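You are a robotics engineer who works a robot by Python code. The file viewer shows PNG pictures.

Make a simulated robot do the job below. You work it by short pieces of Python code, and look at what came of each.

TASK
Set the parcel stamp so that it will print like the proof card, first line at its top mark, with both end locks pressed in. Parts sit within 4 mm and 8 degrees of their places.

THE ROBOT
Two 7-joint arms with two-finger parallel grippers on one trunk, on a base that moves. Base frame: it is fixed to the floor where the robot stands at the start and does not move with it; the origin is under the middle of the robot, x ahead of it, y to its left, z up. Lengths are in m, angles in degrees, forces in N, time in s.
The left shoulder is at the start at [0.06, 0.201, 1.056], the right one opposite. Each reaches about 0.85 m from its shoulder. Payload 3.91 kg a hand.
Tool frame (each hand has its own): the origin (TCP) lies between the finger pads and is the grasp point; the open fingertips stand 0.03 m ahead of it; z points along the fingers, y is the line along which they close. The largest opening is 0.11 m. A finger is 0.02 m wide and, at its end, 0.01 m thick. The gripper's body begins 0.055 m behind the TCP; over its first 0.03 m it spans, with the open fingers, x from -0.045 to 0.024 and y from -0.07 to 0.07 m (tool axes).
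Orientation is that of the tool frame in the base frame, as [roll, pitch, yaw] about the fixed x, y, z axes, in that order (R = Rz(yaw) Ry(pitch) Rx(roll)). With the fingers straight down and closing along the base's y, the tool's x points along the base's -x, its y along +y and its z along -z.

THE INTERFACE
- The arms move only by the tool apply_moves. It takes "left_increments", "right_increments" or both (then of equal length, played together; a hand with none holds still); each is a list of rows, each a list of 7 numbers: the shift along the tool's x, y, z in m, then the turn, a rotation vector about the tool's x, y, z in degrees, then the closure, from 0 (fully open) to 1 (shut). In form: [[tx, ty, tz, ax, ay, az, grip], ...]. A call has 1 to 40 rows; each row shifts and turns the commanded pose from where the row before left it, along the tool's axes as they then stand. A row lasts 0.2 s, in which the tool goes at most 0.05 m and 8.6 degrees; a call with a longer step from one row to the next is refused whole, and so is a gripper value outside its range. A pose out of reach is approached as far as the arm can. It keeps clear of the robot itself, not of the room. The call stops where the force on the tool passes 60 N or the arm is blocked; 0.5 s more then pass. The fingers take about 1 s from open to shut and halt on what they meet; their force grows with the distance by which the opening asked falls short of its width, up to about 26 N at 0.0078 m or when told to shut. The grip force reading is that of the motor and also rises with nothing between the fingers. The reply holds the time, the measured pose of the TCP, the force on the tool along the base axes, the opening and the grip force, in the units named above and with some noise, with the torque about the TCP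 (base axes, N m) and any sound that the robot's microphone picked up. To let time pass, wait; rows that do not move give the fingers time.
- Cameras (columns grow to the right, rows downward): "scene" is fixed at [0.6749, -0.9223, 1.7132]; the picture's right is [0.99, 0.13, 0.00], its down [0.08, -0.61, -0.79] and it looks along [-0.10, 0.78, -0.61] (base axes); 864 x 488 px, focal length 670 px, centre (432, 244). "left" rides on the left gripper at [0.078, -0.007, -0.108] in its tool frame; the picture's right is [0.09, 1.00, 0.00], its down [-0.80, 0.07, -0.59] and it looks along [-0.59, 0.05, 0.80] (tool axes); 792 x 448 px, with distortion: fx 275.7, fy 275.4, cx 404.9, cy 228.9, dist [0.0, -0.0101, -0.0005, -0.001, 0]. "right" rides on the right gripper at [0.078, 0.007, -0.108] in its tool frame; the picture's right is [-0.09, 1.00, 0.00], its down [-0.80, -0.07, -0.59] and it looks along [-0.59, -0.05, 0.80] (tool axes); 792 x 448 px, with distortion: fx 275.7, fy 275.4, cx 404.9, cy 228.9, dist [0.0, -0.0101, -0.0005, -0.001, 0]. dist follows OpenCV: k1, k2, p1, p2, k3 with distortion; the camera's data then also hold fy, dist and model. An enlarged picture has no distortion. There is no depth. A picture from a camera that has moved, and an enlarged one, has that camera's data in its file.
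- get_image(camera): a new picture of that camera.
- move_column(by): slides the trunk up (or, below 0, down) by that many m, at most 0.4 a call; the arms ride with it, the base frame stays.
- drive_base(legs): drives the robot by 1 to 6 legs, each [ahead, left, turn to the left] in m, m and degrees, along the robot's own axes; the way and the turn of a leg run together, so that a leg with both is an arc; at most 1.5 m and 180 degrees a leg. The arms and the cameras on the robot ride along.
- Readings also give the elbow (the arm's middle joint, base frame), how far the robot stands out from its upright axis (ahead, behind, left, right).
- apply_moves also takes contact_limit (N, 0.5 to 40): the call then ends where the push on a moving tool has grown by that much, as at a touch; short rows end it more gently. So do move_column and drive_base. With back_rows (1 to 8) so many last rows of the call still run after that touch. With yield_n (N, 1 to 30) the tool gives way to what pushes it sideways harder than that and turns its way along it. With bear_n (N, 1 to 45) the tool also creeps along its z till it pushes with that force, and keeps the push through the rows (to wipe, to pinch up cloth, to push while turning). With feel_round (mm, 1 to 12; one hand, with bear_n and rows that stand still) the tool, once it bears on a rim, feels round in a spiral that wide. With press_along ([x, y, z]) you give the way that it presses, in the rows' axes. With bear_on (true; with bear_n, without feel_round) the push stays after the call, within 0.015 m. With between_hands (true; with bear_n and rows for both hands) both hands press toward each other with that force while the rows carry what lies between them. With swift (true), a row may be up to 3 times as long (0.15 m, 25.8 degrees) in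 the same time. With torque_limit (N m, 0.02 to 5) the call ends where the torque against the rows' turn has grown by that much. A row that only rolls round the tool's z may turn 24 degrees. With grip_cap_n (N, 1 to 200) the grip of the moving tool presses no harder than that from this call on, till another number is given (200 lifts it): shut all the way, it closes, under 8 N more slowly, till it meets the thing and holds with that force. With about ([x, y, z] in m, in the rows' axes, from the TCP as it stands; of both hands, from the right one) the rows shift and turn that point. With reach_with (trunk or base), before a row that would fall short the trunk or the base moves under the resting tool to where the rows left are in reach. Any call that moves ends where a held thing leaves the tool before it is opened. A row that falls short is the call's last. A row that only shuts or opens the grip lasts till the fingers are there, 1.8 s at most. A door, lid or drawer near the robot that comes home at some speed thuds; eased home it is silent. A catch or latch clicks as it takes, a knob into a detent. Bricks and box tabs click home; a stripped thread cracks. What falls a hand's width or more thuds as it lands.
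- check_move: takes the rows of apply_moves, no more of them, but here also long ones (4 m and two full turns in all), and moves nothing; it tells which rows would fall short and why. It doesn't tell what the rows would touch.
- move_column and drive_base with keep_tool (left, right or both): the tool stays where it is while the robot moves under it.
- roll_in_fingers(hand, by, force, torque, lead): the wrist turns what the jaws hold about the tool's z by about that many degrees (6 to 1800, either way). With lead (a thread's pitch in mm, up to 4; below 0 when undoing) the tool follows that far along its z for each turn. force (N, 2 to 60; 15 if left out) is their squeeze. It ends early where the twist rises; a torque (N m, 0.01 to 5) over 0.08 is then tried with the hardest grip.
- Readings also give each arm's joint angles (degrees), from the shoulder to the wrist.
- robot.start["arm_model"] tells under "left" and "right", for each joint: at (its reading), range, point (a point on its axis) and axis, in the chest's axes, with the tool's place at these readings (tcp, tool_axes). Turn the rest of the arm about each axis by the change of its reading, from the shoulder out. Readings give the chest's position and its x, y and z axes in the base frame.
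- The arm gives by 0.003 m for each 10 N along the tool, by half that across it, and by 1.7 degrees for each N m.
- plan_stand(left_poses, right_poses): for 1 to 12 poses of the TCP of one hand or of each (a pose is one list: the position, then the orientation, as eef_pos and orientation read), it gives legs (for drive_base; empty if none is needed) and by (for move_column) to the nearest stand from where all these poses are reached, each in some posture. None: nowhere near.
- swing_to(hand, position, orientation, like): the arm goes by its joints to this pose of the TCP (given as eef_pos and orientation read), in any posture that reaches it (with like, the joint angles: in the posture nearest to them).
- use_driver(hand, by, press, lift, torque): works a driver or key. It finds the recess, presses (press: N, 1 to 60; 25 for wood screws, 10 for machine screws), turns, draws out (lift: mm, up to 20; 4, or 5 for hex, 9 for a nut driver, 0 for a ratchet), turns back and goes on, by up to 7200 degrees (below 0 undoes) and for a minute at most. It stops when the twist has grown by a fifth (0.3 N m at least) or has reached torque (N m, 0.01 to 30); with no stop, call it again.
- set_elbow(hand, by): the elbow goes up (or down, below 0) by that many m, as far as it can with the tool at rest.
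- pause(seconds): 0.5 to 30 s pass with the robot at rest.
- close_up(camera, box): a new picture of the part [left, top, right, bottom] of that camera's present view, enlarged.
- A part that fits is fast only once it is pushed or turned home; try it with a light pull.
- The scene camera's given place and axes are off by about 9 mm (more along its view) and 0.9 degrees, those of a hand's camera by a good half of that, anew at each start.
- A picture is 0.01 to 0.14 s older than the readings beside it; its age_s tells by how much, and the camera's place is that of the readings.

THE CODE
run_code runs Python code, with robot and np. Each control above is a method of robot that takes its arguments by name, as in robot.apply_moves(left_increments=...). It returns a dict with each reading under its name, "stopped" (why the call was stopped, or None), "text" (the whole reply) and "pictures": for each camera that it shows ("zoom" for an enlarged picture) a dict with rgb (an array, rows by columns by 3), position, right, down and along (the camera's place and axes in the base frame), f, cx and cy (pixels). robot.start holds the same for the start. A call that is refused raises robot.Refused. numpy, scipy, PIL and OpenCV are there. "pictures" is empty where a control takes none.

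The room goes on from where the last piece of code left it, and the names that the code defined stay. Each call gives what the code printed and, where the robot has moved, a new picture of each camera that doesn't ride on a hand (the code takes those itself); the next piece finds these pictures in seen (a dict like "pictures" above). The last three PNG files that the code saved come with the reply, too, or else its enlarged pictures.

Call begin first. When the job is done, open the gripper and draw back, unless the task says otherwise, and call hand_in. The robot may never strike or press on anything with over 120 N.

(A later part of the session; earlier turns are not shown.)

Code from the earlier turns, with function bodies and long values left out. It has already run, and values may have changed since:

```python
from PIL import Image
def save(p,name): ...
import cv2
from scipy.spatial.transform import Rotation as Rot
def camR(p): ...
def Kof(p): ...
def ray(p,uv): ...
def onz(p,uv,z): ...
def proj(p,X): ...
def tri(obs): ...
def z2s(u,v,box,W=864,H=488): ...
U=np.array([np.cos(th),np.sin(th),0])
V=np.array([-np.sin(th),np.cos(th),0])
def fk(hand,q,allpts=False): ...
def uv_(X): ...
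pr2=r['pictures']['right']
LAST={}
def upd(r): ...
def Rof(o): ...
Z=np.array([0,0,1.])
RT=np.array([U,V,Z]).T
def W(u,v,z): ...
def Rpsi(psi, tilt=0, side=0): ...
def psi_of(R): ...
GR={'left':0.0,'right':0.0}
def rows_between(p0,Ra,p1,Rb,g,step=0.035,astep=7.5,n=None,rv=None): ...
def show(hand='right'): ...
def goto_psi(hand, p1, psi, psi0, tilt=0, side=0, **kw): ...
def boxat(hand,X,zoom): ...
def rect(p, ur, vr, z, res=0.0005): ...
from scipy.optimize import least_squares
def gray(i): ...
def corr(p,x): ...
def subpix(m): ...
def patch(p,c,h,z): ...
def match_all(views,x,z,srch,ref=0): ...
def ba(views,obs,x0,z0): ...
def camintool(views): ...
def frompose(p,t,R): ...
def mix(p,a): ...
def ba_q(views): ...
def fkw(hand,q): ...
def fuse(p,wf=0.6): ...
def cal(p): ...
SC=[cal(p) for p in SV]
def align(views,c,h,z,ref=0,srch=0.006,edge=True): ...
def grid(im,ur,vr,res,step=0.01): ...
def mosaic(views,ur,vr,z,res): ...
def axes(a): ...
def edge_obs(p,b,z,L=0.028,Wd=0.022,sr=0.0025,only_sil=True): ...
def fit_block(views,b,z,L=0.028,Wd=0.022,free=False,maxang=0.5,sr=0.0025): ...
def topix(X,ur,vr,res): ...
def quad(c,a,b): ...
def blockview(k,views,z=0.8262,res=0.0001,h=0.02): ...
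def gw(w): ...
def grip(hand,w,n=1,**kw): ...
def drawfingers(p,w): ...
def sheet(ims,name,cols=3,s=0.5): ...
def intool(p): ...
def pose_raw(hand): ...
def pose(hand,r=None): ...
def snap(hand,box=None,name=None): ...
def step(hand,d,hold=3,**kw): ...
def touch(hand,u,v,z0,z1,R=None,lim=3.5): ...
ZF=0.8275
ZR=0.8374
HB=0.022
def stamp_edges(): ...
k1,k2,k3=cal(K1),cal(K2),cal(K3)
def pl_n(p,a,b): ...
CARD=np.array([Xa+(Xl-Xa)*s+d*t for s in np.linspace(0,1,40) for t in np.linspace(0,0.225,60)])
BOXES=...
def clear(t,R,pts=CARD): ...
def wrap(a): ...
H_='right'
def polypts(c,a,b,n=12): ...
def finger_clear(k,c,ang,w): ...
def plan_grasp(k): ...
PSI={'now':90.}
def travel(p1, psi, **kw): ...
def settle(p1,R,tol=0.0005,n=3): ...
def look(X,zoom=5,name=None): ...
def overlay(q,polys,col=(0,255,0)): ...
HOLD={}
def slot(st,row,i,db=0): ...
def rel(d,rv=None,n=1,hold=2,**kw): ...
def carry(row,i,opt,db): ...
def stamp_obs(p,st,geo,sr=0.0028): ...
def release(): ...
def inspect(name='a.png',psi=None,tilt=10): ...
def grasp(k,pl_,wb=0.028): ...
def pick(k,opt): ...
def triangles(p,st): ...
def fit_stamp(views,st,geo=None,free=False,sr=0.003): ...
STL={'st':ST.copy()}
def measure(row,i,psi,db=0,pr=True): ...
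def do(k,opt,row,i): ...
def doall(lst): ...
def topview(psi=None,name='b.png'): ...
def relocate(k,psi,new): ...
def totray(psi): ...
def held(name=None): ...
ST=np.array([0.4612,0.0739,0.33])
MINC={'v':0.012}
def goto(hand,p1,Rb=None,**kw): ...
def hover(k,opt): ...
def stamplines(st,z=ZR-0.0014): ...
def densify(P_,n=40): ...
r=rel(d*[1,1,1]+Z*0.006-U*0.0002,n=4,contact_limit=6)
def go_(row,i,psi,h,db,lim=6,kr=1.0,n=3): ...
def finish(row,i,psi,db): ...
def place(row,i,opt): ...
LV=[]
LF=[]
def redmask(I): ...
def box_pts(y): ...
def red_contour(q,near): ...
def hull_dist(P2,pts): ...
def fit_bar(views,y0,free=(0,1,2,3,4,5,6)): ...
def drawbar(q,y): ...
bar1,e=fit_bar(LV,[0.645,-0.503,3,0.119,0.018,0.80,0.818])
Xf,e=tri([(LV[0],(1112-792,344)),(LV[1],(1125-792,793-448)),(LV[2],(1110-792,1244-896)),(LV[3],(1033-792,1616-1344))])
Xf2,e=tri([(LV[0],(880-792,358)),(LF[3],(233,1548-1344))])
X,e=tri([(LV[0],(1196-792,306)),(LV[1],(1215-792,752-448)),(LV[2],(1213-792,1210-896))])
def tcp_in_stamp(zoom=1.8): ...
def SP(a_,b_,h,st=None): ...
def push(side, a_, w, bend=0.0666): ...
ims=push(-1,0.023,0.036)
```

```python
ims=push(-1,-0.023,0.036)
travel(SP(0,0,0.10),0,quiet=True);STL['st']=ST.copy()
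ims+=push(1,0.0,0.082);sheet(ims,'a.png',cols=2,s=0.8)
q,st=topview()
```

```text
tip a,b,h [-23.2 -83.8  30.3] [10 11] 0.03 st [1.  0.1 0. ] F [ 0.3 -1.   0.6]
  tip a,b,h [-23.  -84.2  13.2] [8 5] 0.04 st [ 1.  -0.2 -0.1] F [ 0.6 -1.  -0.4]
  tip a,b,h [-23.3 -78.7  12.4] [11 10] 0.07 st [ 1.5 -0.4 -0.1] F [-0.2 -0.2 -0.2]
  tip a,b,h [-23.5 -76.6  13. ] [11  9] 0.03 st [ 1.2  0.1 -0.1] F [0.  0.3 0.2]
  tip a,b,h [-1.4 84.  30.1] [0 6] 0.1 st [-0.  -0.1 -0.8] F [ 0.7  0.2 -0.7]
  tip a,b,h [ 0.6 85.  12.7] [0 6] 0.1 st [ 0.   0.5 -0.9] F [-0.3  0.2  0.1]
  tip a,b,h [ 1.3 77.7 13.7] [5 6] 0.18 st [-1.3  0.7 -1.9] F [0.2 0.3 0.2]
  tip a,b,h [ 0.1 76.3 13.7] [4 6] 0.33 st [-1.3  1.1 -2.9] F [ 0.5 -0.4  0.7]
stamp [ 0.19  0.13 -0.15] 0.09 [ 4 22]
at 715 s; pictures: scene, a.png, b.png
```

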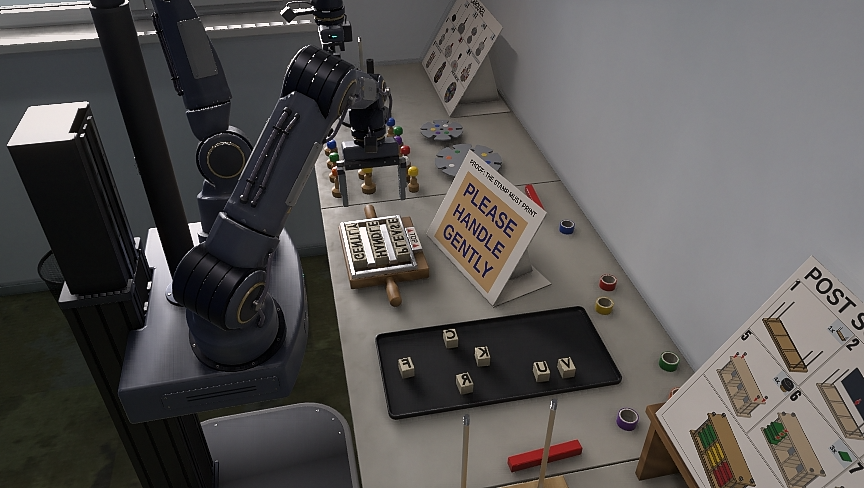

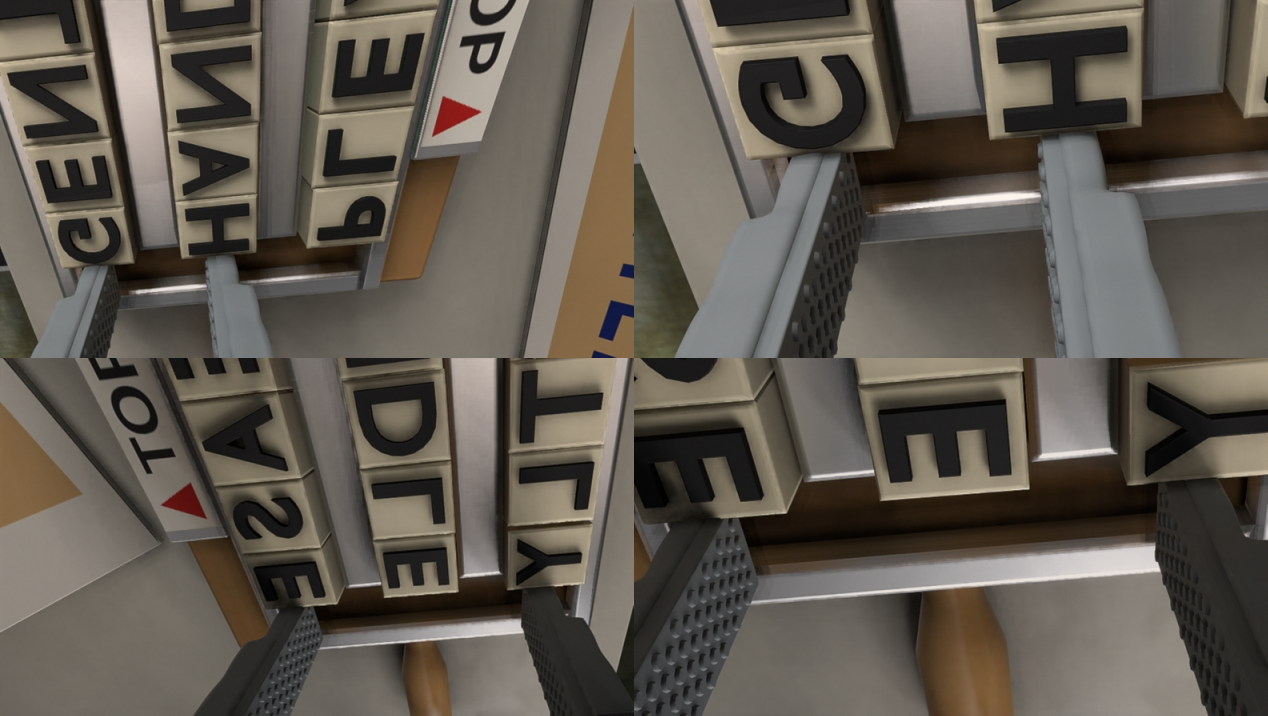

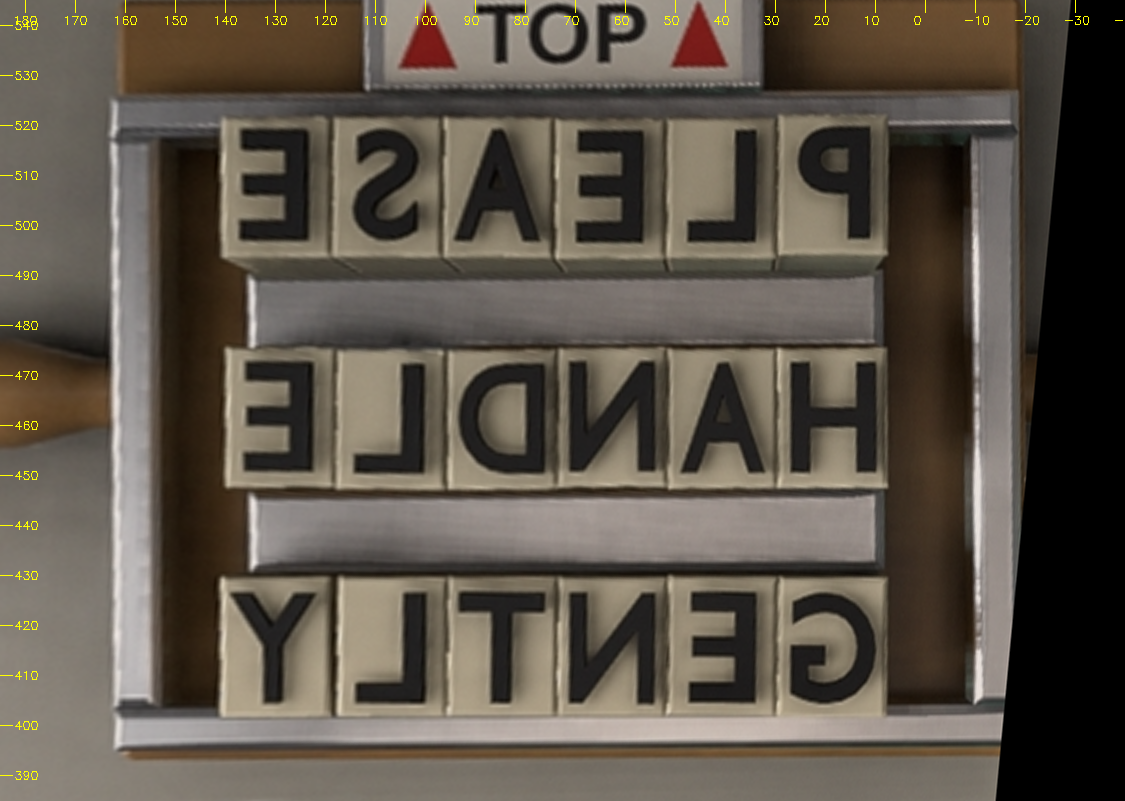

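```python
RODS=np.array([W(u+du,v+dv,z) for u,v in((0.610,-0.557),(0.4935,-0.553)) for du,dv in((0.004,0),(0,0.004),(-0.004,0)) for z in np.linspace(0.82,1.025,60)])
CARD0=CARD.copy();OBS=np.vstack([CARD0,RODS])
def clear(t,R,pts=None):
    X=((OBS if pts is None else pts)-t)@R;m=9
    for bx in BOXES:
        b=np.array(bx);dd=np.maximum(np.maximum(b[:,0]-X,X-b[:,1]),0);m=min(m,np.linalg.norm(dd,axis=1).min())
    return m
up,lf=axes(bar1[2]);g1=W(bar1[0],bar1[1],0)+up*0.031
print([round(clear(g1+Z*z,Rpsi(3)),3) for z in(0.835,0.86,0.88,0.9,0.93)])
goto(H_,W(0.47,-0.09,0.95),Rpsi(60),quiet=True);PSI['now']=60
GR[H_]=gw(0.032)
travel(W(0.55,-0.30,0.94),3,quiet=True);travel(W(0.675,-0.41,0.90),3,quiet=True)
goto(H_,g1+lf*0.03+Z*0.875,Rpsi(3),step=0.02,hold=1,contact_limit=6)
goto(H_,g1+Z*0.868,Rpsi(3),step=0.01,hold=2,contact_limit=6)
q=look(g1+Z*0.818-up*0.02,2.2);Image.fromarray(drawbar(q,bar1)).save('a.png')
b_,e=fit_bar([q],bar1,free=(0,1,2));print(b_,e,LAST['right_elbow'])
snap('scene',[440,260,700,488],'b.png')
```

```text
[np.float64(0.013), np.float64(0.013), np.float64(0.013), np.float64(0.013), np.float64(0.026)]
right uvz [ 0.6704 -0.4663  0.8746] psi 2.7 zaxis [ 0.003 -0.001 -1.   ] F [0.8, -0.9, 0.0] w 0.0317 gf 0.0 q [12.8, 46.3, -13.6, 71.8, -10.7, 55.4, -18.3] stop None t 723.3
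right uvz [ 0.6722 -0.5001  0.8695] psi 3.2 zaxis [ 0.001 -0.    -1.   ] F [-0.8, -0.8, -0.5] w 0.0317 gf 0.0 q [16.9, 48.0, -12.9, 67.2, -10.2, 57.2, -22.7] stop None t 725.2
[ 0.6424 -0.4992  3.3375  0.1196  0.0172  0.8016  0.8187] 0.9143016121395277 [0.5355, -0.2536, 1.2447]
at 725 s; pictures: scene, a.png, b.png
```

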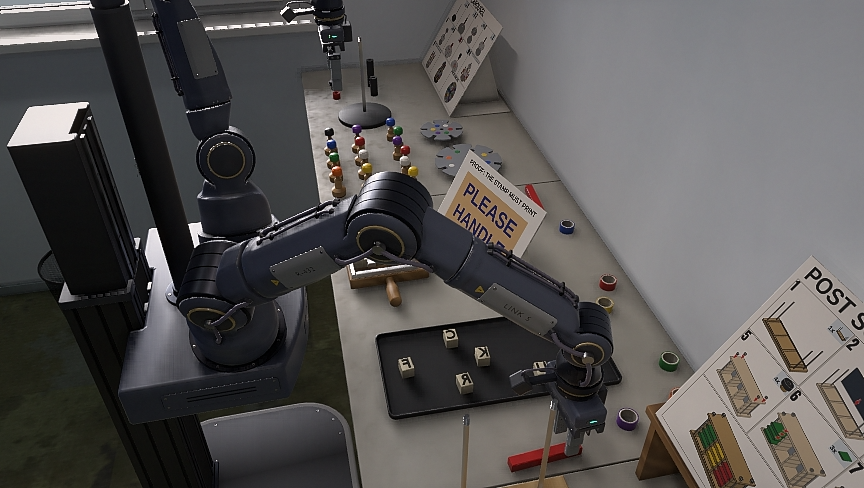

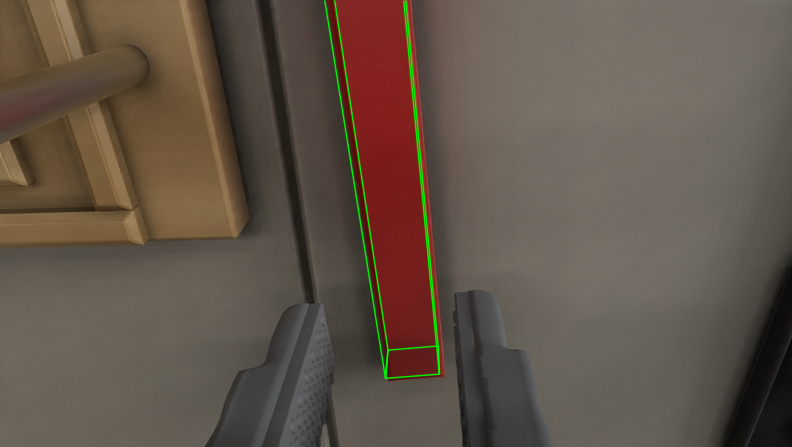

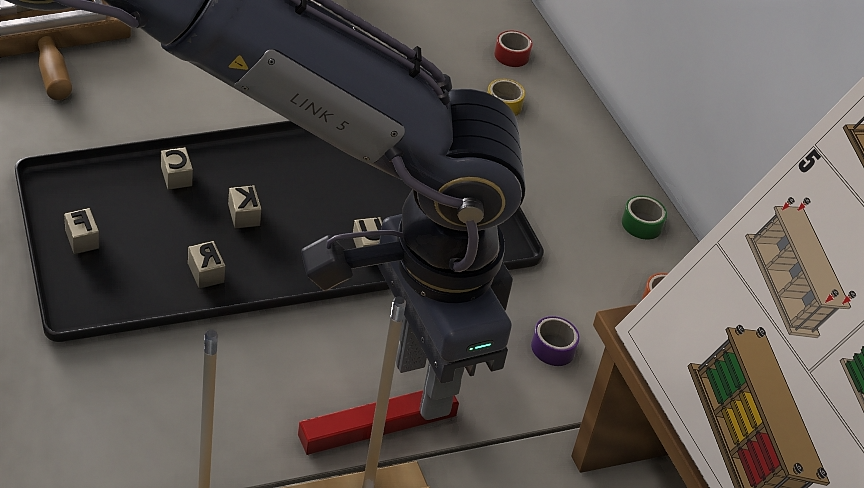

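```python
print('handle end',uv_(onz(k1,(394,85),0.815)))
up,lf=axes(b_[2]);g1=W(b_[0],b_[1],0)+up*0.031;R=Rpsi(b_[2])
goto(H_,g1+Z*0.856,R,step=0.006,hold=1,contact_limit=5,quiet=True)
r=goto(H_,g1+Z*0.838,R,step=0.004,contact_limit=5)
if not r['stopped']:
    grip(H_,0.010,3);show();tg,Rg=pose(H_)
    goto(H_,tg+Z*0.03,R,step=0.008,hold=2)
    q=look(pose(H_)[0]-Z*0.02-up*0.02,2.2,'a.png')
```

```text
handle end [ 0.4697 -0.0984  0.815 ]
Traceback (most recent call last):
  File "code60", line 4, in <module>
    goto(H_,g1+Z*0.856,R,step=0.006,hold=1,contact_limit=5,quiet=True)
    ~~~~^^^^^^^^^^^^^^^^^^^^^^^^^^^^^^^^^^^^^^^^^^^^^^^^^^^^^^^^^^^^^^
  File "code47", line 9, in goto
    if m<MINC['v']: raise RuntimeError('too near the card: %.3f'%m)
                    ^^^^^^^^^^^^^^^^^^^^^^^^^^^^^^^^^^^^^^^^^^^^^^^
RuntimeError: too near the card: 0.012
at 725 s; pictures: none, as the robot has not moved
```

```python
MINC['v']=0.008
goto(H_,g1+Z*0.856,R,step=0.006,hold=1,contact_limit=5,quiet=True)
r=goto(H_,g1+Z*0.838,R,step=0.004,contact_limit=5)
if not r['stopped']:
    grip(H_,0.010,3);show();tg,Rg=pose(H_)
    goto(H_,tg+Z*0.03,R,step=0.008,hold=2)
    q=look(pose(H_)[0]-Z*0.02-up*0.02,2.2,'a.png')
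```

```text
right uvz [ 0.6733 -0.4969  0.8378] psi 3.2 zaxis [-0.    -0.001 -1.   ] F [0.6, 0.0, 0.0] w 0.0317 gf 0.0 q [17.7, 51.3, -12.8, 67.1, -10.1, 54.0, -22.3] stop None t 727.7
right uvz [ 0.6731 -0.4968  0.8379] psi 3.2 zaxis [-0.001  0.    -1.   ] F [0.1, -0.3, 1.1] w 0.0173 gf 20.0 q [17.7, 51.3, -12.8, 67.1, -10.1, 54.1, -22.3] stop None t 728.8
right uvz [ 0.6737 -0.4969  0.8681] psi 3.3 zaxis [-0.001 -0.002 -1.   ] F [0.6, 0.2, -1.0] w 0.0173 gf 20.5 q [16.6, 48.3, -12.9, 67.0, -10.3, 57.3, -22.3] stop None t 730.1
at 730 s; pictures: scene, a.png
```

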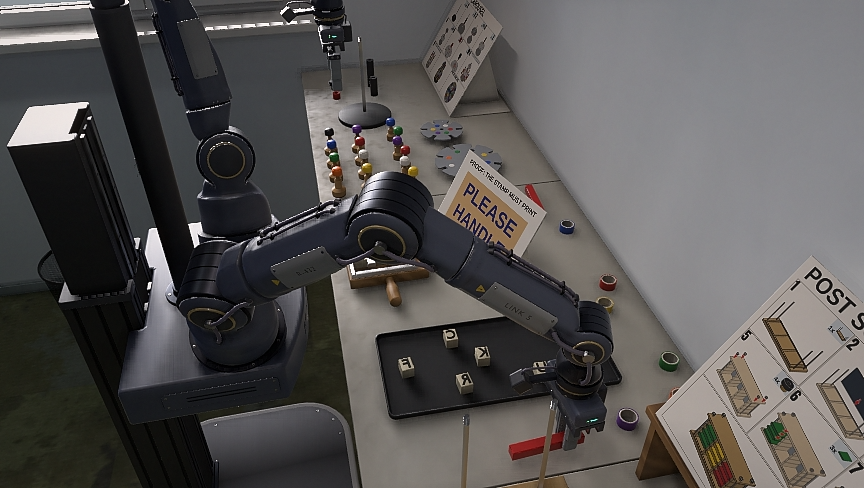

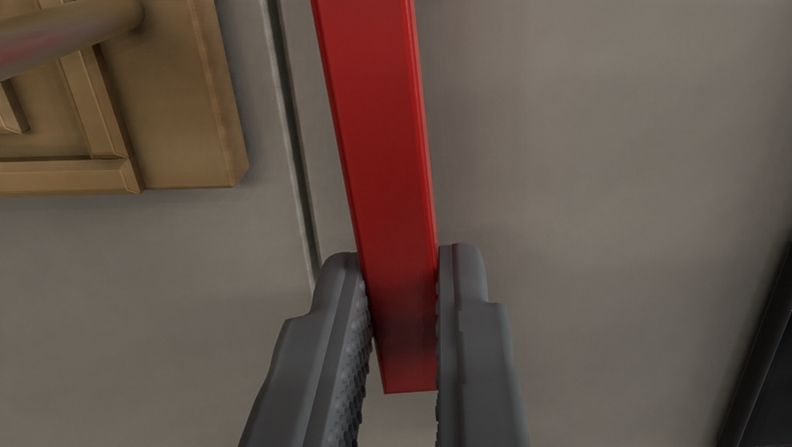

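```python
goto(H_,W(0.675,-0.43,0.885),R,step=0.02,quiet=True)
goto(H_,W(0.62,-0.36,0.91),Rpsi(0.3),quiet=True)
goto(H_,W(0.531,-0.142,0.91),Rpsi(0.3),quiet=True);PSI['now']=0
goto(H_,W(0.531,-0.142,0.848),Rpsi(0.3),step=0.015,hold=1,contact_limit=6)
r=goto(H_,W(0.531,-0.142,0.835),Rpsi(0.3),step=0.0015,contact_limit=4)
grip(H_,0.032,2);rel(Z*0.04,n=3,hold=0)
barA=np.array([0.50,-0.142,0.3,0.1196,0.0178,0.8012,0.8192])
BV=[]
for tilt,du,z in((0,0.0,0.90),(30,0.02,0.92),(30,0.02,0.87)):
    GR[H_]=gw(0.06);goto(H_,W(0.50+du,-0.142,z),Rpsi(0.3,tilt),hold=2);BV.append(look(W(0.49,-0.142,0.81),1.6))
barA,e=fit_bar(BV,barA,free=(0,1,2));print(barA,e)
sheet([drawbar(q,barA) for q in BV],'a.png',cols=2,s=1)
```

```text
right uvz [ 0.5314 -0.1418  0.8492] psi -0.1 zaxis [ 0.007  0.002 -1.   ] F [-0.6, -0.2, 0.3] w 0.0168 gf 20.4 q [-30.5, 45.8, -15.5, 110.7, -15.1, 31.7, 32.9] stop None t 738.2
STOPPED stopped in row 10 (right hand): the force on the tool changed by as much as was asked; the commanded pose now lies on the row's line, as far along as the tool got
right uvz [ 0.5314 -0.1413  0.8382] psi 0.3 zaxis [-0.     0.001 -1.   ] F [0.2, 0.0, 0.2] w 0.0168 gf 20.2 q [-29.8, 47.6, -15.3, 110.4, -15.2, 30.4, 32.6] stop stopped in row 10 (right hand): the force on the tool changed by as much as was asked; the commanded pose now lies on the row's line, as far along as the tool got t 741.0
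right uvz [ 0.5013 -0.142   0.9004] psi 0.3 zaxis [-0.002 -0.001 -1.   ] F [0.5, 0.5, -0.5] w 0.0598 gf 0.1 q [-35.3, 36.1, -15.8, 115.6, -15.2, 38.0, 34.7] stop None t 743.8
right uvz [ 0.5193 -0.1408  0.9184] psi 0.5 zaxis [-0.501 -0.006 -0.865] F [-0.1, 0.2, -0.3] w 0.0598 gf 0.0 q [-22.4, 48.2, -8.7, 90.0, -2.9, 76.6, 21.7] stop None t 745.2
right uvz [ 0.5213 -0.1428  0.8704] psi -0.1 zaxis [-0.502  0.004 -0.865] F [0.8, -0.8, -0.4] w 0.0598 gf 0.0 q [-20.0, 53.6, -8.8, 90.2, -3.0, 70.5, 20.5] stop None t 746.2
[ 0.5001 -0.1423 -0.3519  0.1196  0.0178  0.8012  0.8192] 0.5969939974217755
at 746 s; pictures: scene, a.png
```

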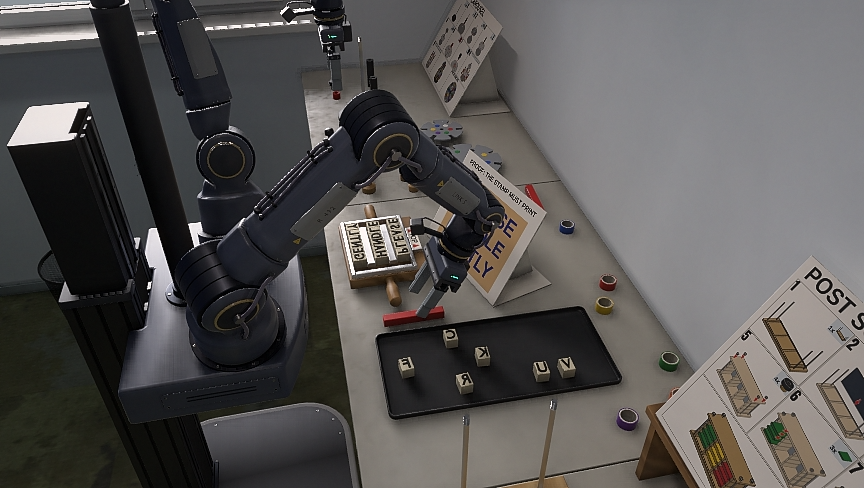

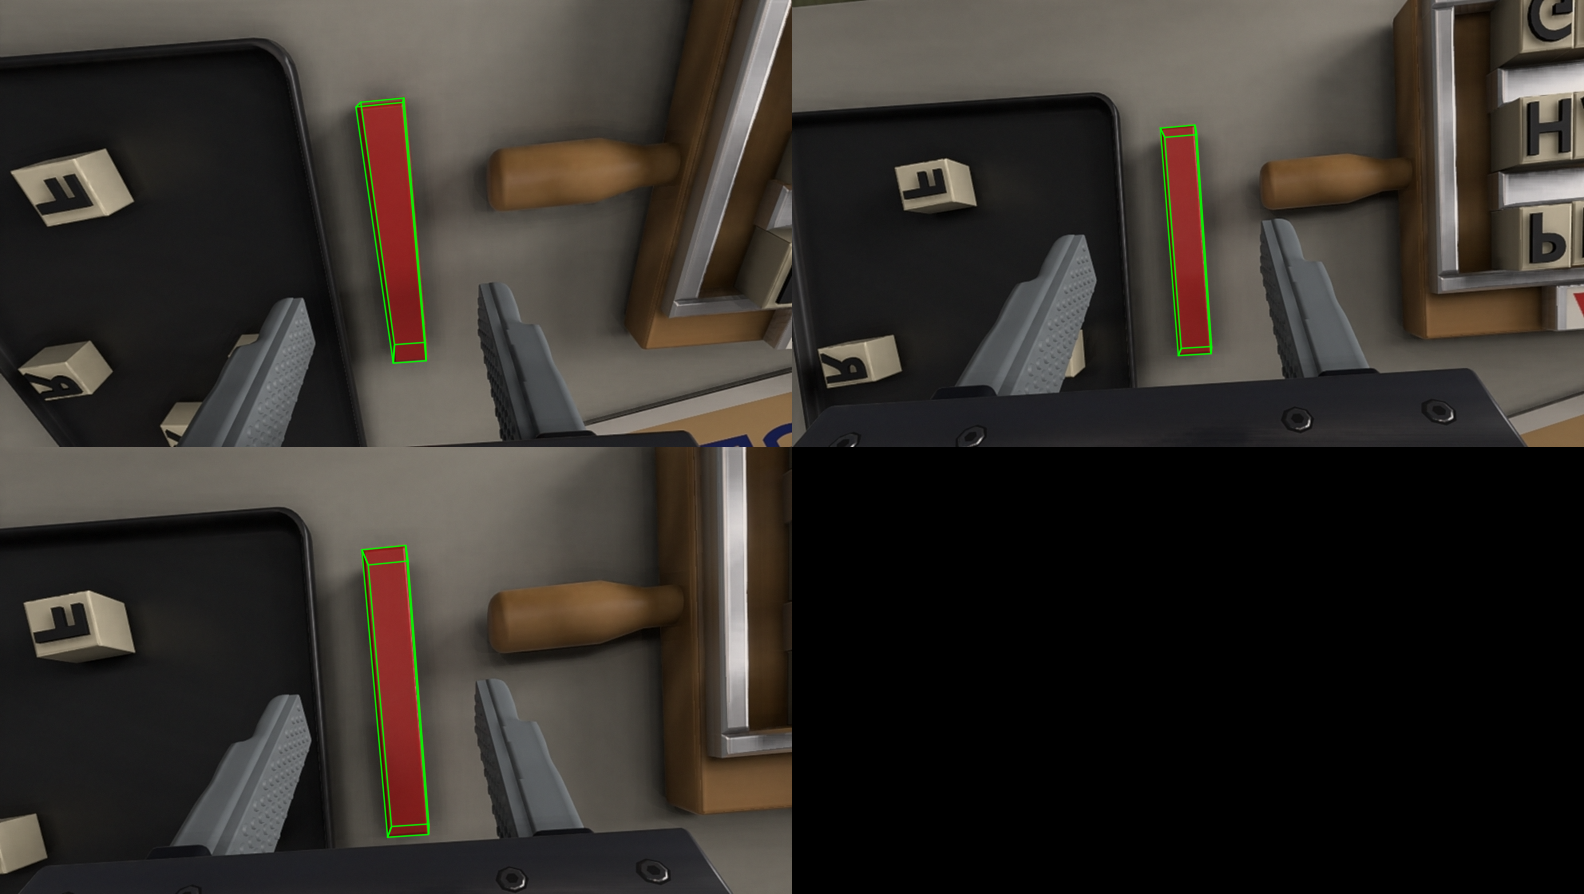

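```python
print(fit_bar(BV,barA))
CORN=np.array([-0.01,0,0.03])
def grip_bar(bar,g=0.0075,a0=-0.0195):
    up,lf=axes(bar[2]);R=Rpsi(bar[2],30);c=W(bar[0],bar[1],bar[6]-g)+up*a0;t=c-R@CORN
    GR[H_]=gw(0.028)
    goto(H_,t+Z*0.016,R,hold=2,quiet=True);goto(H_,t+Z*0.008,R,step=0.004,quiet=True,contact_limit=5)
    r=goto(H_,t,R,step=0.003,contact_limit=5,hold=1)
    if r['stopped']: raise RuntimeError('touch')
    settle(t,R,0.0007,1)
    q0=look(W(bar[0]-0.01,bar[1],0.815),1.7)
    grip(H_,0.008,3);show()
    q1=look(W(bar[0]-0.01,bar[1],0.815),1.7);b1,e=fit_bar([q1],bar,free=(0,1,2));print(b1,e)
    Pt=(box_pts(b1)-q1['tcp'])@q1['Rt']
    HOLD['bar']=Pt;print('corner rel. bar top centre',(RT.T@(q1['tcp']+q1['Rt']@CORN-W(b1[0],b1[1],b1[6]))*1000).round(1))
    rel(Z*0.03,n=4);show()
    q2=look(pose(H_)[0]-Z*0.025-U*0.005,1.7)
    return q1,q2
def drawheld(q,col=(0,255,0)):
    P_=q['tcp']+HOLD['bar']@q['Rt'].T;return overlay(q,[P_[:4],P_[4:]]+[P_[[i,i+4]] for i in range(4)],col)
q1,q2=grip_bar(barA)
sheet([drawheld(q1),drawheld(q2),snap('scene',[370,250,490,340])['rgb']],'a.png',cols=2,s=1)
```

```text
(array([ 0.5   , -0.1422, -0.3555,  0.1197,  0.018 ,  0.8127,  0.8184]), np.float64(0.5129044753319637))
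right uvz [ 0.4857 -0.1421  0.8435] psi -0.5 zaxis [-0.499  0.003 -0.867] F [-0.8, -0.1, -0.4] w 0.028 gf 0.0 q [-20.6, 53.9, -8.8, 98.2, -2.9, 62.1, 21.8] stop None t 749.5
right uvz [ 0.4872 -0.1419  0.8419] psi -0.0 zaxis [-0.499  0.007 -0.867] F [0.1, -0.2, 1.5] w 0.017 gf 22.7 q [-20.2, 54.2, -8.6, 97.8, -3.0, 62.1, 21.1] stop None t 751.2
[ 0.4996 -0.1419 -0.1682  0.1196  0.0178  0.8012  0.8192] 3.0069600792986844
corner rel. bar top centre [-18.5   0.3  -8. ]
right uvz [ 0.4876 -0.1422  0.8716] psi 0.0 zaxis [-0.499  0.006 -0.866] F [-0.5, 0.3, -0.7] w 0.017 gf 22.6 q [-21.4, 50.3, -8.5, 98.1, -2.8, 65.9, 21.8] stop None t 752.8
at 753 s; pictures: scene, a.png
```

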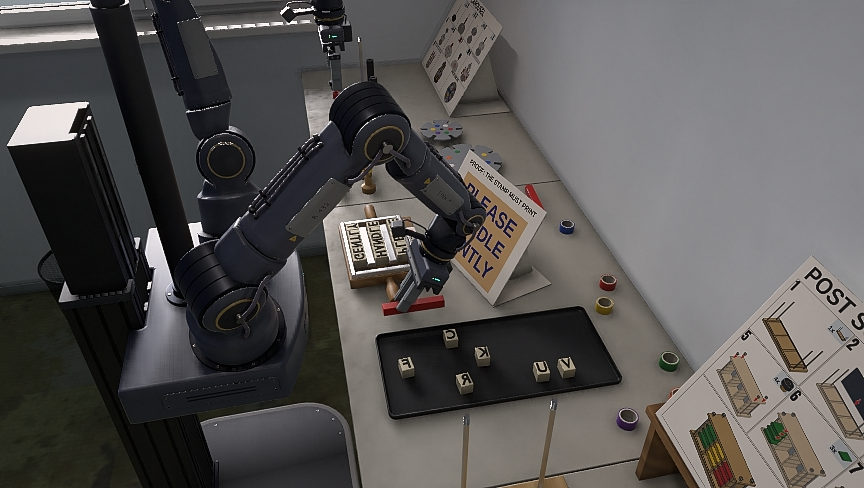

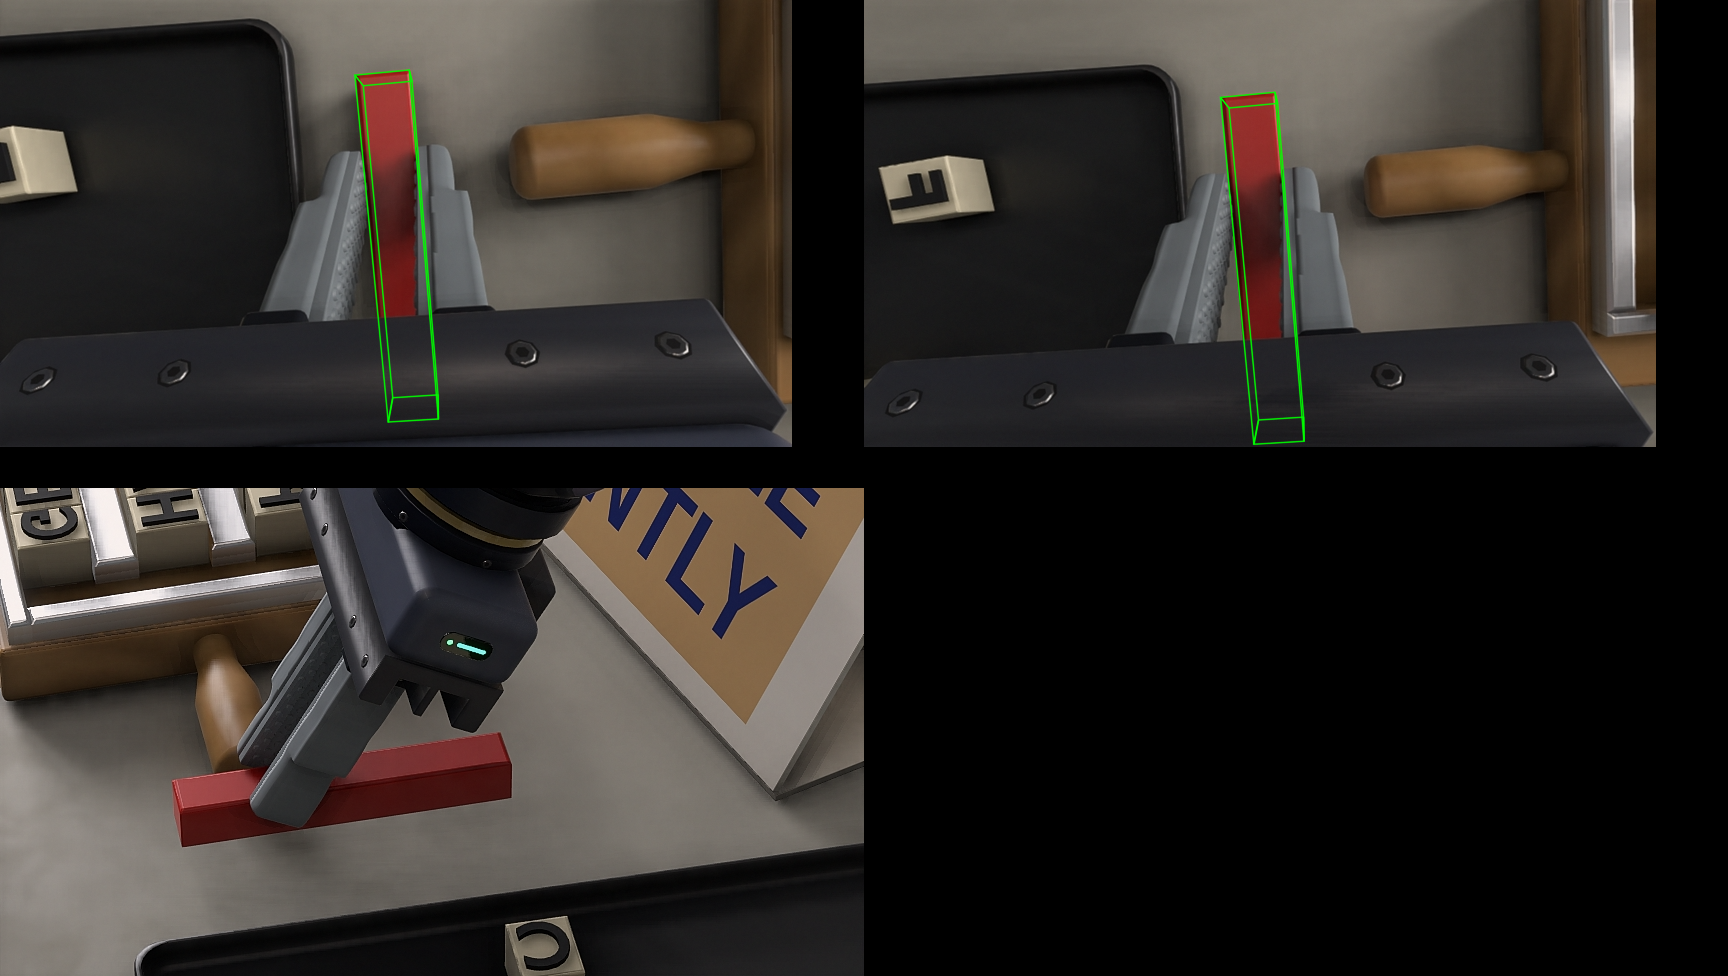

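```python
def symbar():
    P_=HOLD['bar'];c=P_.mean(0);c[1]=0;ax=P_[0]-P_[2]+P_[1]-P_[3];ax[1]=0;ax/=np.linalg.norm(ax)   # along the bar, away from the robot
    upv=np.cross(ax,[0,1,0]);upv*=np.sign(upv@(P_[4]-P_[0]));HOLD.update(bc=c,bax=ax,bup=upv)
    HOLD['bar']=np.array([x+upv*h for h in(-0.009,0.009) for x in quad(c,ax*0.0599,np.array([0,0.0091,0]))])
    print('bar centre in tool',c*1000,'slant',np.degrees(np.arctan2(-ax[2],-ax[0])))
symbar()
def bar_pose(side,h,db=0,st=None):
    st=STL['st'] if st is None else st;a,b=axes(st[2])
    R=np.array([a,b,Z]).T@np.array([HOLD['bax'],[0,1,0],HOLD['bup']])
    return SP(0,side*(0.07675+db),h+0.009,st)-R@HOLD['bc'],R
STL['st']=ST.copy()
t,R=bar_pose(-1,0.045);print(np.linalg.det(R),psi_of(R),RT.T@R[:,2],clear(t,R))
p0,_=pose(H_);goto(H_,p0*[1,1,0]+Z*t[2],R,quiet=True);goto(H_,t,R,quiet=True)
t,R=bar_pose(-1,0.028,0.0005);goto(H_,t,R,hold=2,step=0.008)
def lockview(side):
    qa=look(SP(-0.02,side*0.06,0.015),2.0);qb=look(SP(-0.045,side*0.0767,0.012),5)
    out=[]
    for q in(qa,qb):
        q2=dict(q);q2['rgb']=overlay(q,[densify(p) for p in stamplines(STL['st'])],(0,255,255));out+=[q['rgb'],drawheld(q2)]
    return qa,qb,out
qa,qb,ims=lockview(-1);sheet(ims,'a.png',cols=2,s=1)
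```

```text
bar centre in tool [-26.5228   0.      21.6808] slant 29.917959886436766
1.0 0.3300000000000003 [-0.4988 -0.0029 -0.8667] 0.14261393842732967
right uvz [ 0.4496 -0.0047  0.8965] psi 0.4 zaxis [-0.504 -0.003 -0.863] F [1.2, 0.6, -0.6] w 0.017 gf 22.9 q [-35.5, 55.9, -2.3, 91.1, 4.1, 68.8, 36.5] stop None t 756.1
at 756 s; pictures: scene, a.png
```

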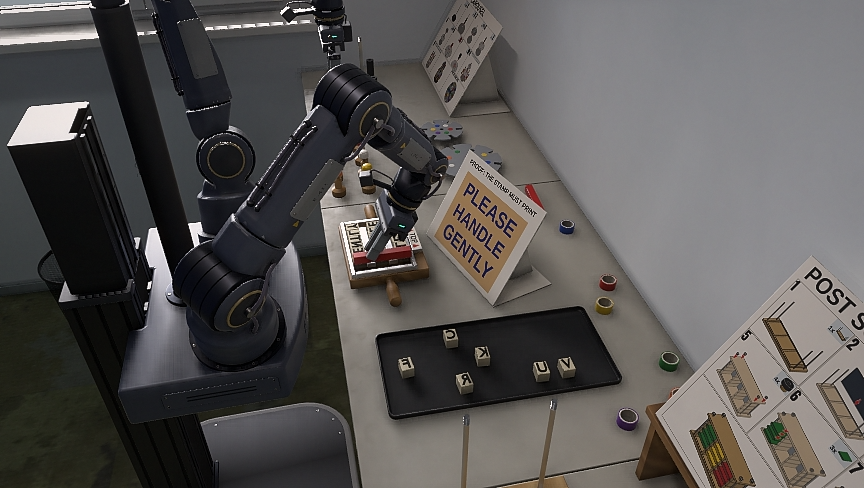

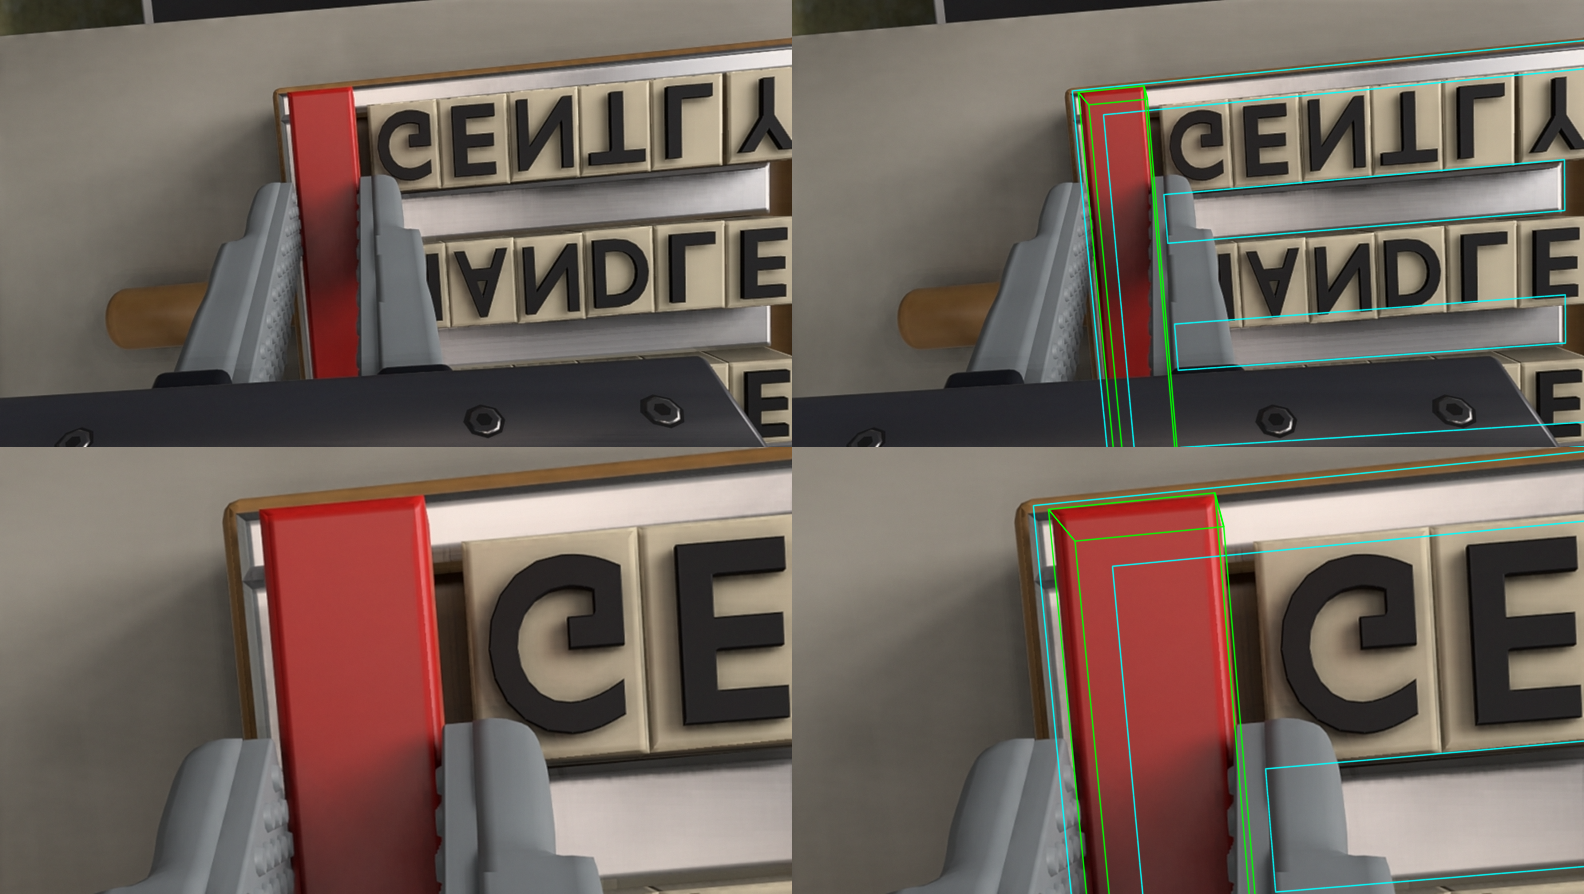

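```python
def rect_st(p,st,ar,br,z,res):
    a,b=axes(st[2]);bb,aa=np.meshgrid(np.arange(br[1],br[0],-res),np.arange(ar[1],ar[0],-res))
    X=W(st[0],st[1],z)+aa[...,None]*a+bb[...,None]*b;uv=proj(p,X.reshape(-1,3)).reshape(*aa.shape,2).astype(np.float32)
    return cv2.remap(p['rgb'],uv[...,0],uv[...,1],cv2.INTER_CUBIC)
def grid2(im,ar,br,res):
    im=im.copy()
    for x in np.arange(np.ceil(ar[0]*1000),ar[1]*1000):
        y=int(round((ar[1]-x/1000)/res));cv2.line(im,(0,y),(14 if x%5==0 else 6,y),(0,255,0),1)
        if x%5==0: cv2.putText(im,'%d'%x,(16,y+4),0,0.45,(0,255,0),1)
    for x in np.arange(np.ceil(br[0]*1000),br[1]*1000):
        y=int(round((br[1]-x/1000)/res));cv2.line(im,(y,0),(y,14 if x%5==0 else 6),(0,255,0),1)
        if x%5==0: cv2.putText(im,'%d'%x,(y-14,28),0,0.45,(0,255,0),1)
    return im
ar=(-0.076,-0.040);br=(-0.104,-0.055)
s3,_,e,n,ob=fit_stamp([SC[0]],ST)
ims=[grid2(rect_st(qb,ST,ar,br,0.836,0.00006),ar,br,0.00006),grid2(rect_st(SC[0],s3,ar,br,0.836,0.00006),ar,br,0.00006),grid2(rect_st(qb,ST,ar,br,ZF+HB-0.0005,0.00006),ar,br,0.00006)]
s3,_,e,n,ob=fit_stamp([SC[2]],ST);ims.append(grid2(rect_st(SC[2],s3,ar,br,0.836,0.00006),ar,br,0.00006))
sheet(ims,'a.png',cols=2,s=1)
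```

```text
at 756 s; pictures: a.png
```

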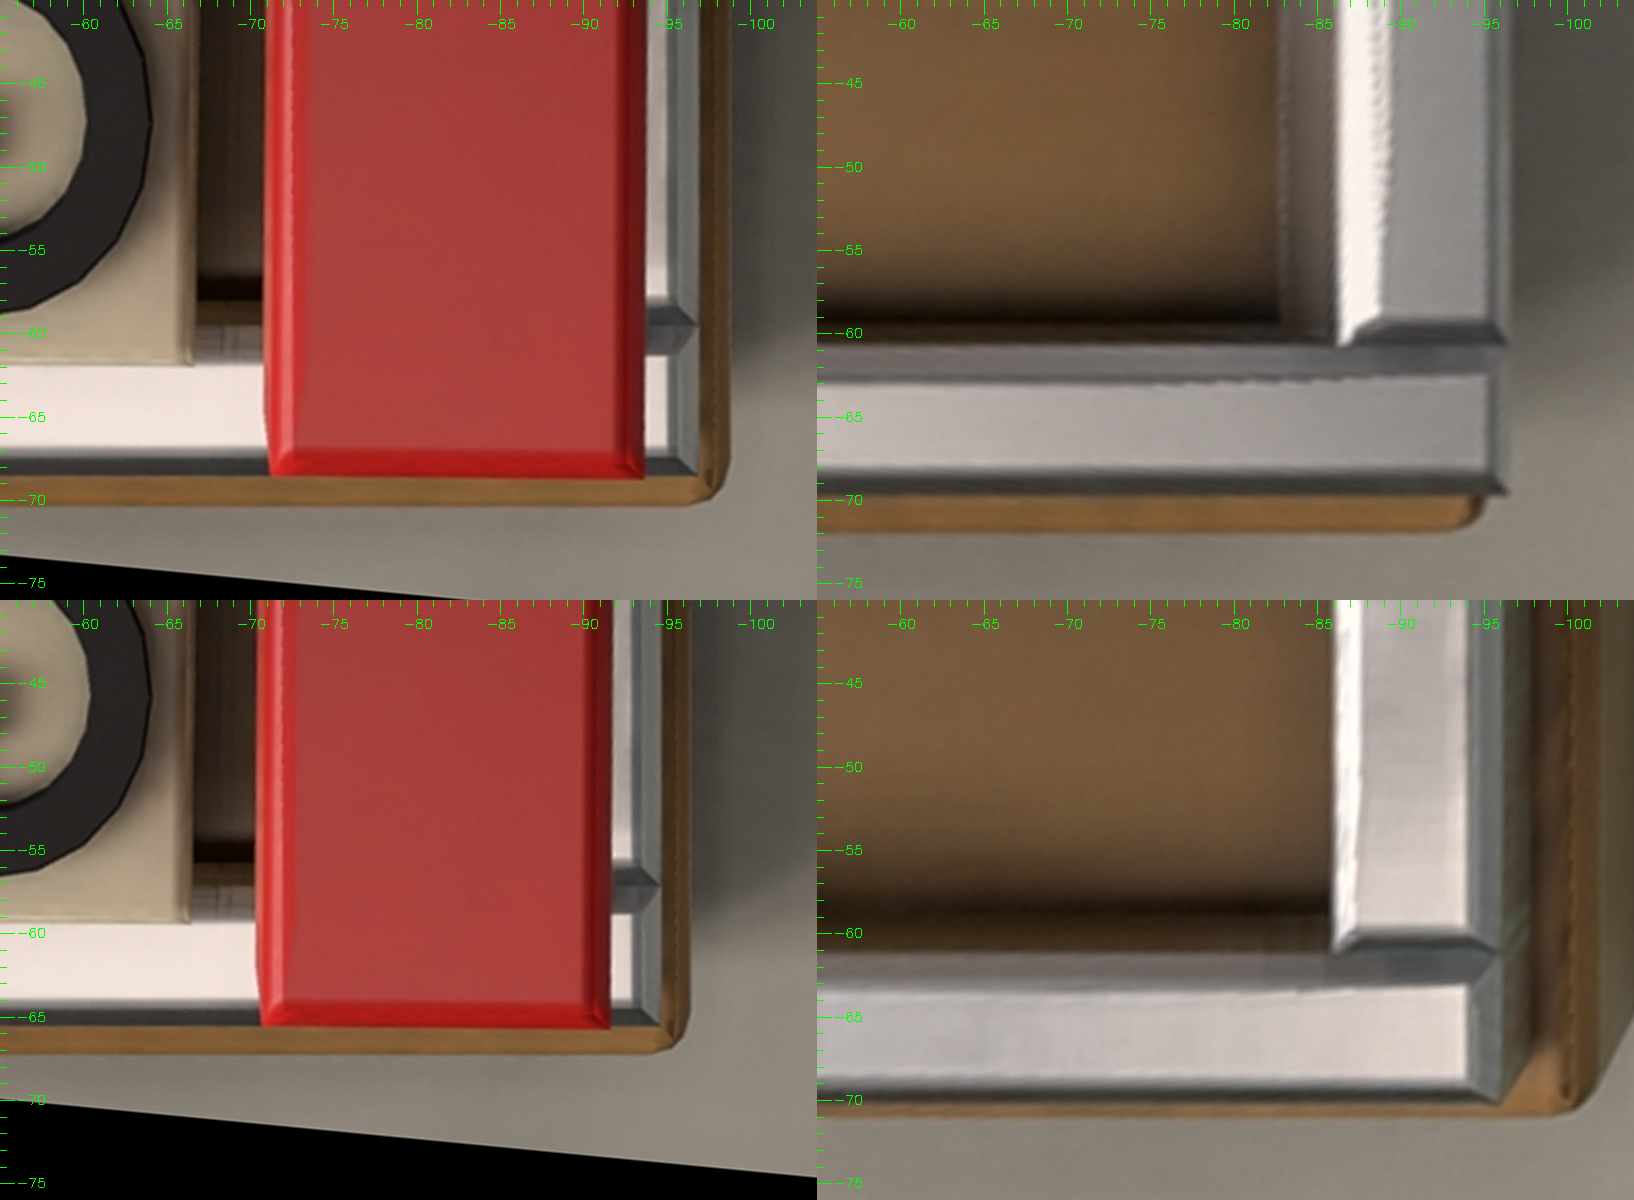

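```python
ZL=ZF+HB+0.0012
REF={'q':qa,'st':ST+np.array([0.0012,-0.0005,0])}
def track(q,cells,st=None,srch=0.003):
    st=(STL['st'] if st is None else st).copy();D=[]
    for a0,b0 in cells:
        T=gray(rect_st(REF['q'],REF['st'],(a0-0.0115-1e-7,a0+0.0115),(b0-0.009-1e-7,b0+0.009),ZL,0.0002))
        I=gray(rect_st(q,st,(a0-0.0115-srch-1e-7,a0+0.0115+srch),(b0-0.009-srch-1e-7,b0+0.009+srch),ZL,0.0002))
        s=subpix(cv2.matchTemplate(I,T,cv2.TM_CCOEFF_NORMED))
        if s is not None and s[2]>0.75: D.append([srch-s[1]*0.0002,srch-s[0]*0.0002])
    D=np.array(D);print('  track',(D*1000).round(2).tolist());st[:2]+=D[:2].mean(0);return st
CELLS={-1:[(-0.046,-0.055),(-0.046,-0.033),(-0.046,-0.011),(0,-0.011)],1:[(-0.046,0.055),(-0.046,0.033),(-0.046,0.011),(0,0.011)]}
def bar_meas(side):
    q=look(SP(-0.02,side*0.06,0.015),2.0);st=track(q,CELLS[side]);STL['st']=st
    a,b=axes(st[2]);c=q['tcp']+q['Rt']@HOLD['bc'];ax=q['Rt']@HOLD['bax'];upv=q['Rt']@HOLD['bup'];o=SP(0,side*0.07685,0,st)
    e=[c+s*ax*0.06-upv*0.009-o for s in(-1,1)];cb=c-upv*0.009-o
    print('  bar a %.2f | b near %.2f far %.2f | h near %.1f far %.1f'%(cb@a*1000,e[0]@b*1000,e[1]@b*1000,e[0][2]*1000,e[1][2]*1000),'F',(RT.T@LAST[H_+'_force']).round(1),'T',(RT.T@LAST[H_+'_torque']).round(2))
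    return q,st
def bar_go(side,h,db=0,kr=1.0,lim=6,n=3):
    q,st=bar_meas(side);t,R=bar_pose(side,h,db+0.0001,st)
    rv=Rot.from_matrix(R@q['Rt'].T).as_rotvec()*kr;R1=Rot.from_rotvec(rv).as_matrix()@q['Rt']
    d=(t+R@HOLD['bc'])-R1@HOLD['bc']-q['tcp']
    r=rel(d,rv,n=n,contact_limit=lim)
    if r['stopped']: print('  stop',r['stopped'][:80])
    return r
STL['st']=REF['st'].copy()
r=bar_go(-1,0.0245,0.0003)
if not r['stopped']: r=bar_go(-1,0.018,0.0003)
if not r['stopped']: r=bar_go(-1,0.0125,0.0)
bar_meas(-1)
qa,qb,ims=lockview(-1);sheet(ims[1::2]+[snap('scene',[335,225,445,290])['rgb']],'a.png',cols=2,s=1)
```

```text
track [[0.01, -0.0], [0.02, -0.0], [0.03, 0.01], [0.02, 0.01]]
  bar a -1.44 | b near -1.48 far -1.34 | h near 28.6 far 27.8 F [ 1.3  0.2 -0.6] T [-0.   -0.03  0.05]
  track [[0.55, 0.19], [0.56, 0.16], [0.63, 0.09], [0.46, 0.05]]
  bar a 0.02 | b near -0.61 far -0.55 | h near 24.2 far 24.4 F [ 0.1 -0.3 -0.7] T [-0.01  0.   -0.03]
  track [[-0.55, -0.12], [-0.56, -0.15], [-0.54, -0.17], [-0.62, -0.2]]
  bar a 0.37 | b near -0.70 far -0.50 | h near 18.7 far 18.8 F [-0.1 -0.4  0.2] T [-0.01  0.01 -0.01]
  track [[0.39, 0.32], [0.37, 0.33], [0.3, 0.36], [0.32, 0.34]]
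  bar a 0.20 | b near 0.81 far 1.14 | h near 12.4 far 12.5 F [ 0.5  0.7 -1.5] T [-0.01 -0.03  0.01]
at 760 s; pictures: scene, a.png
```

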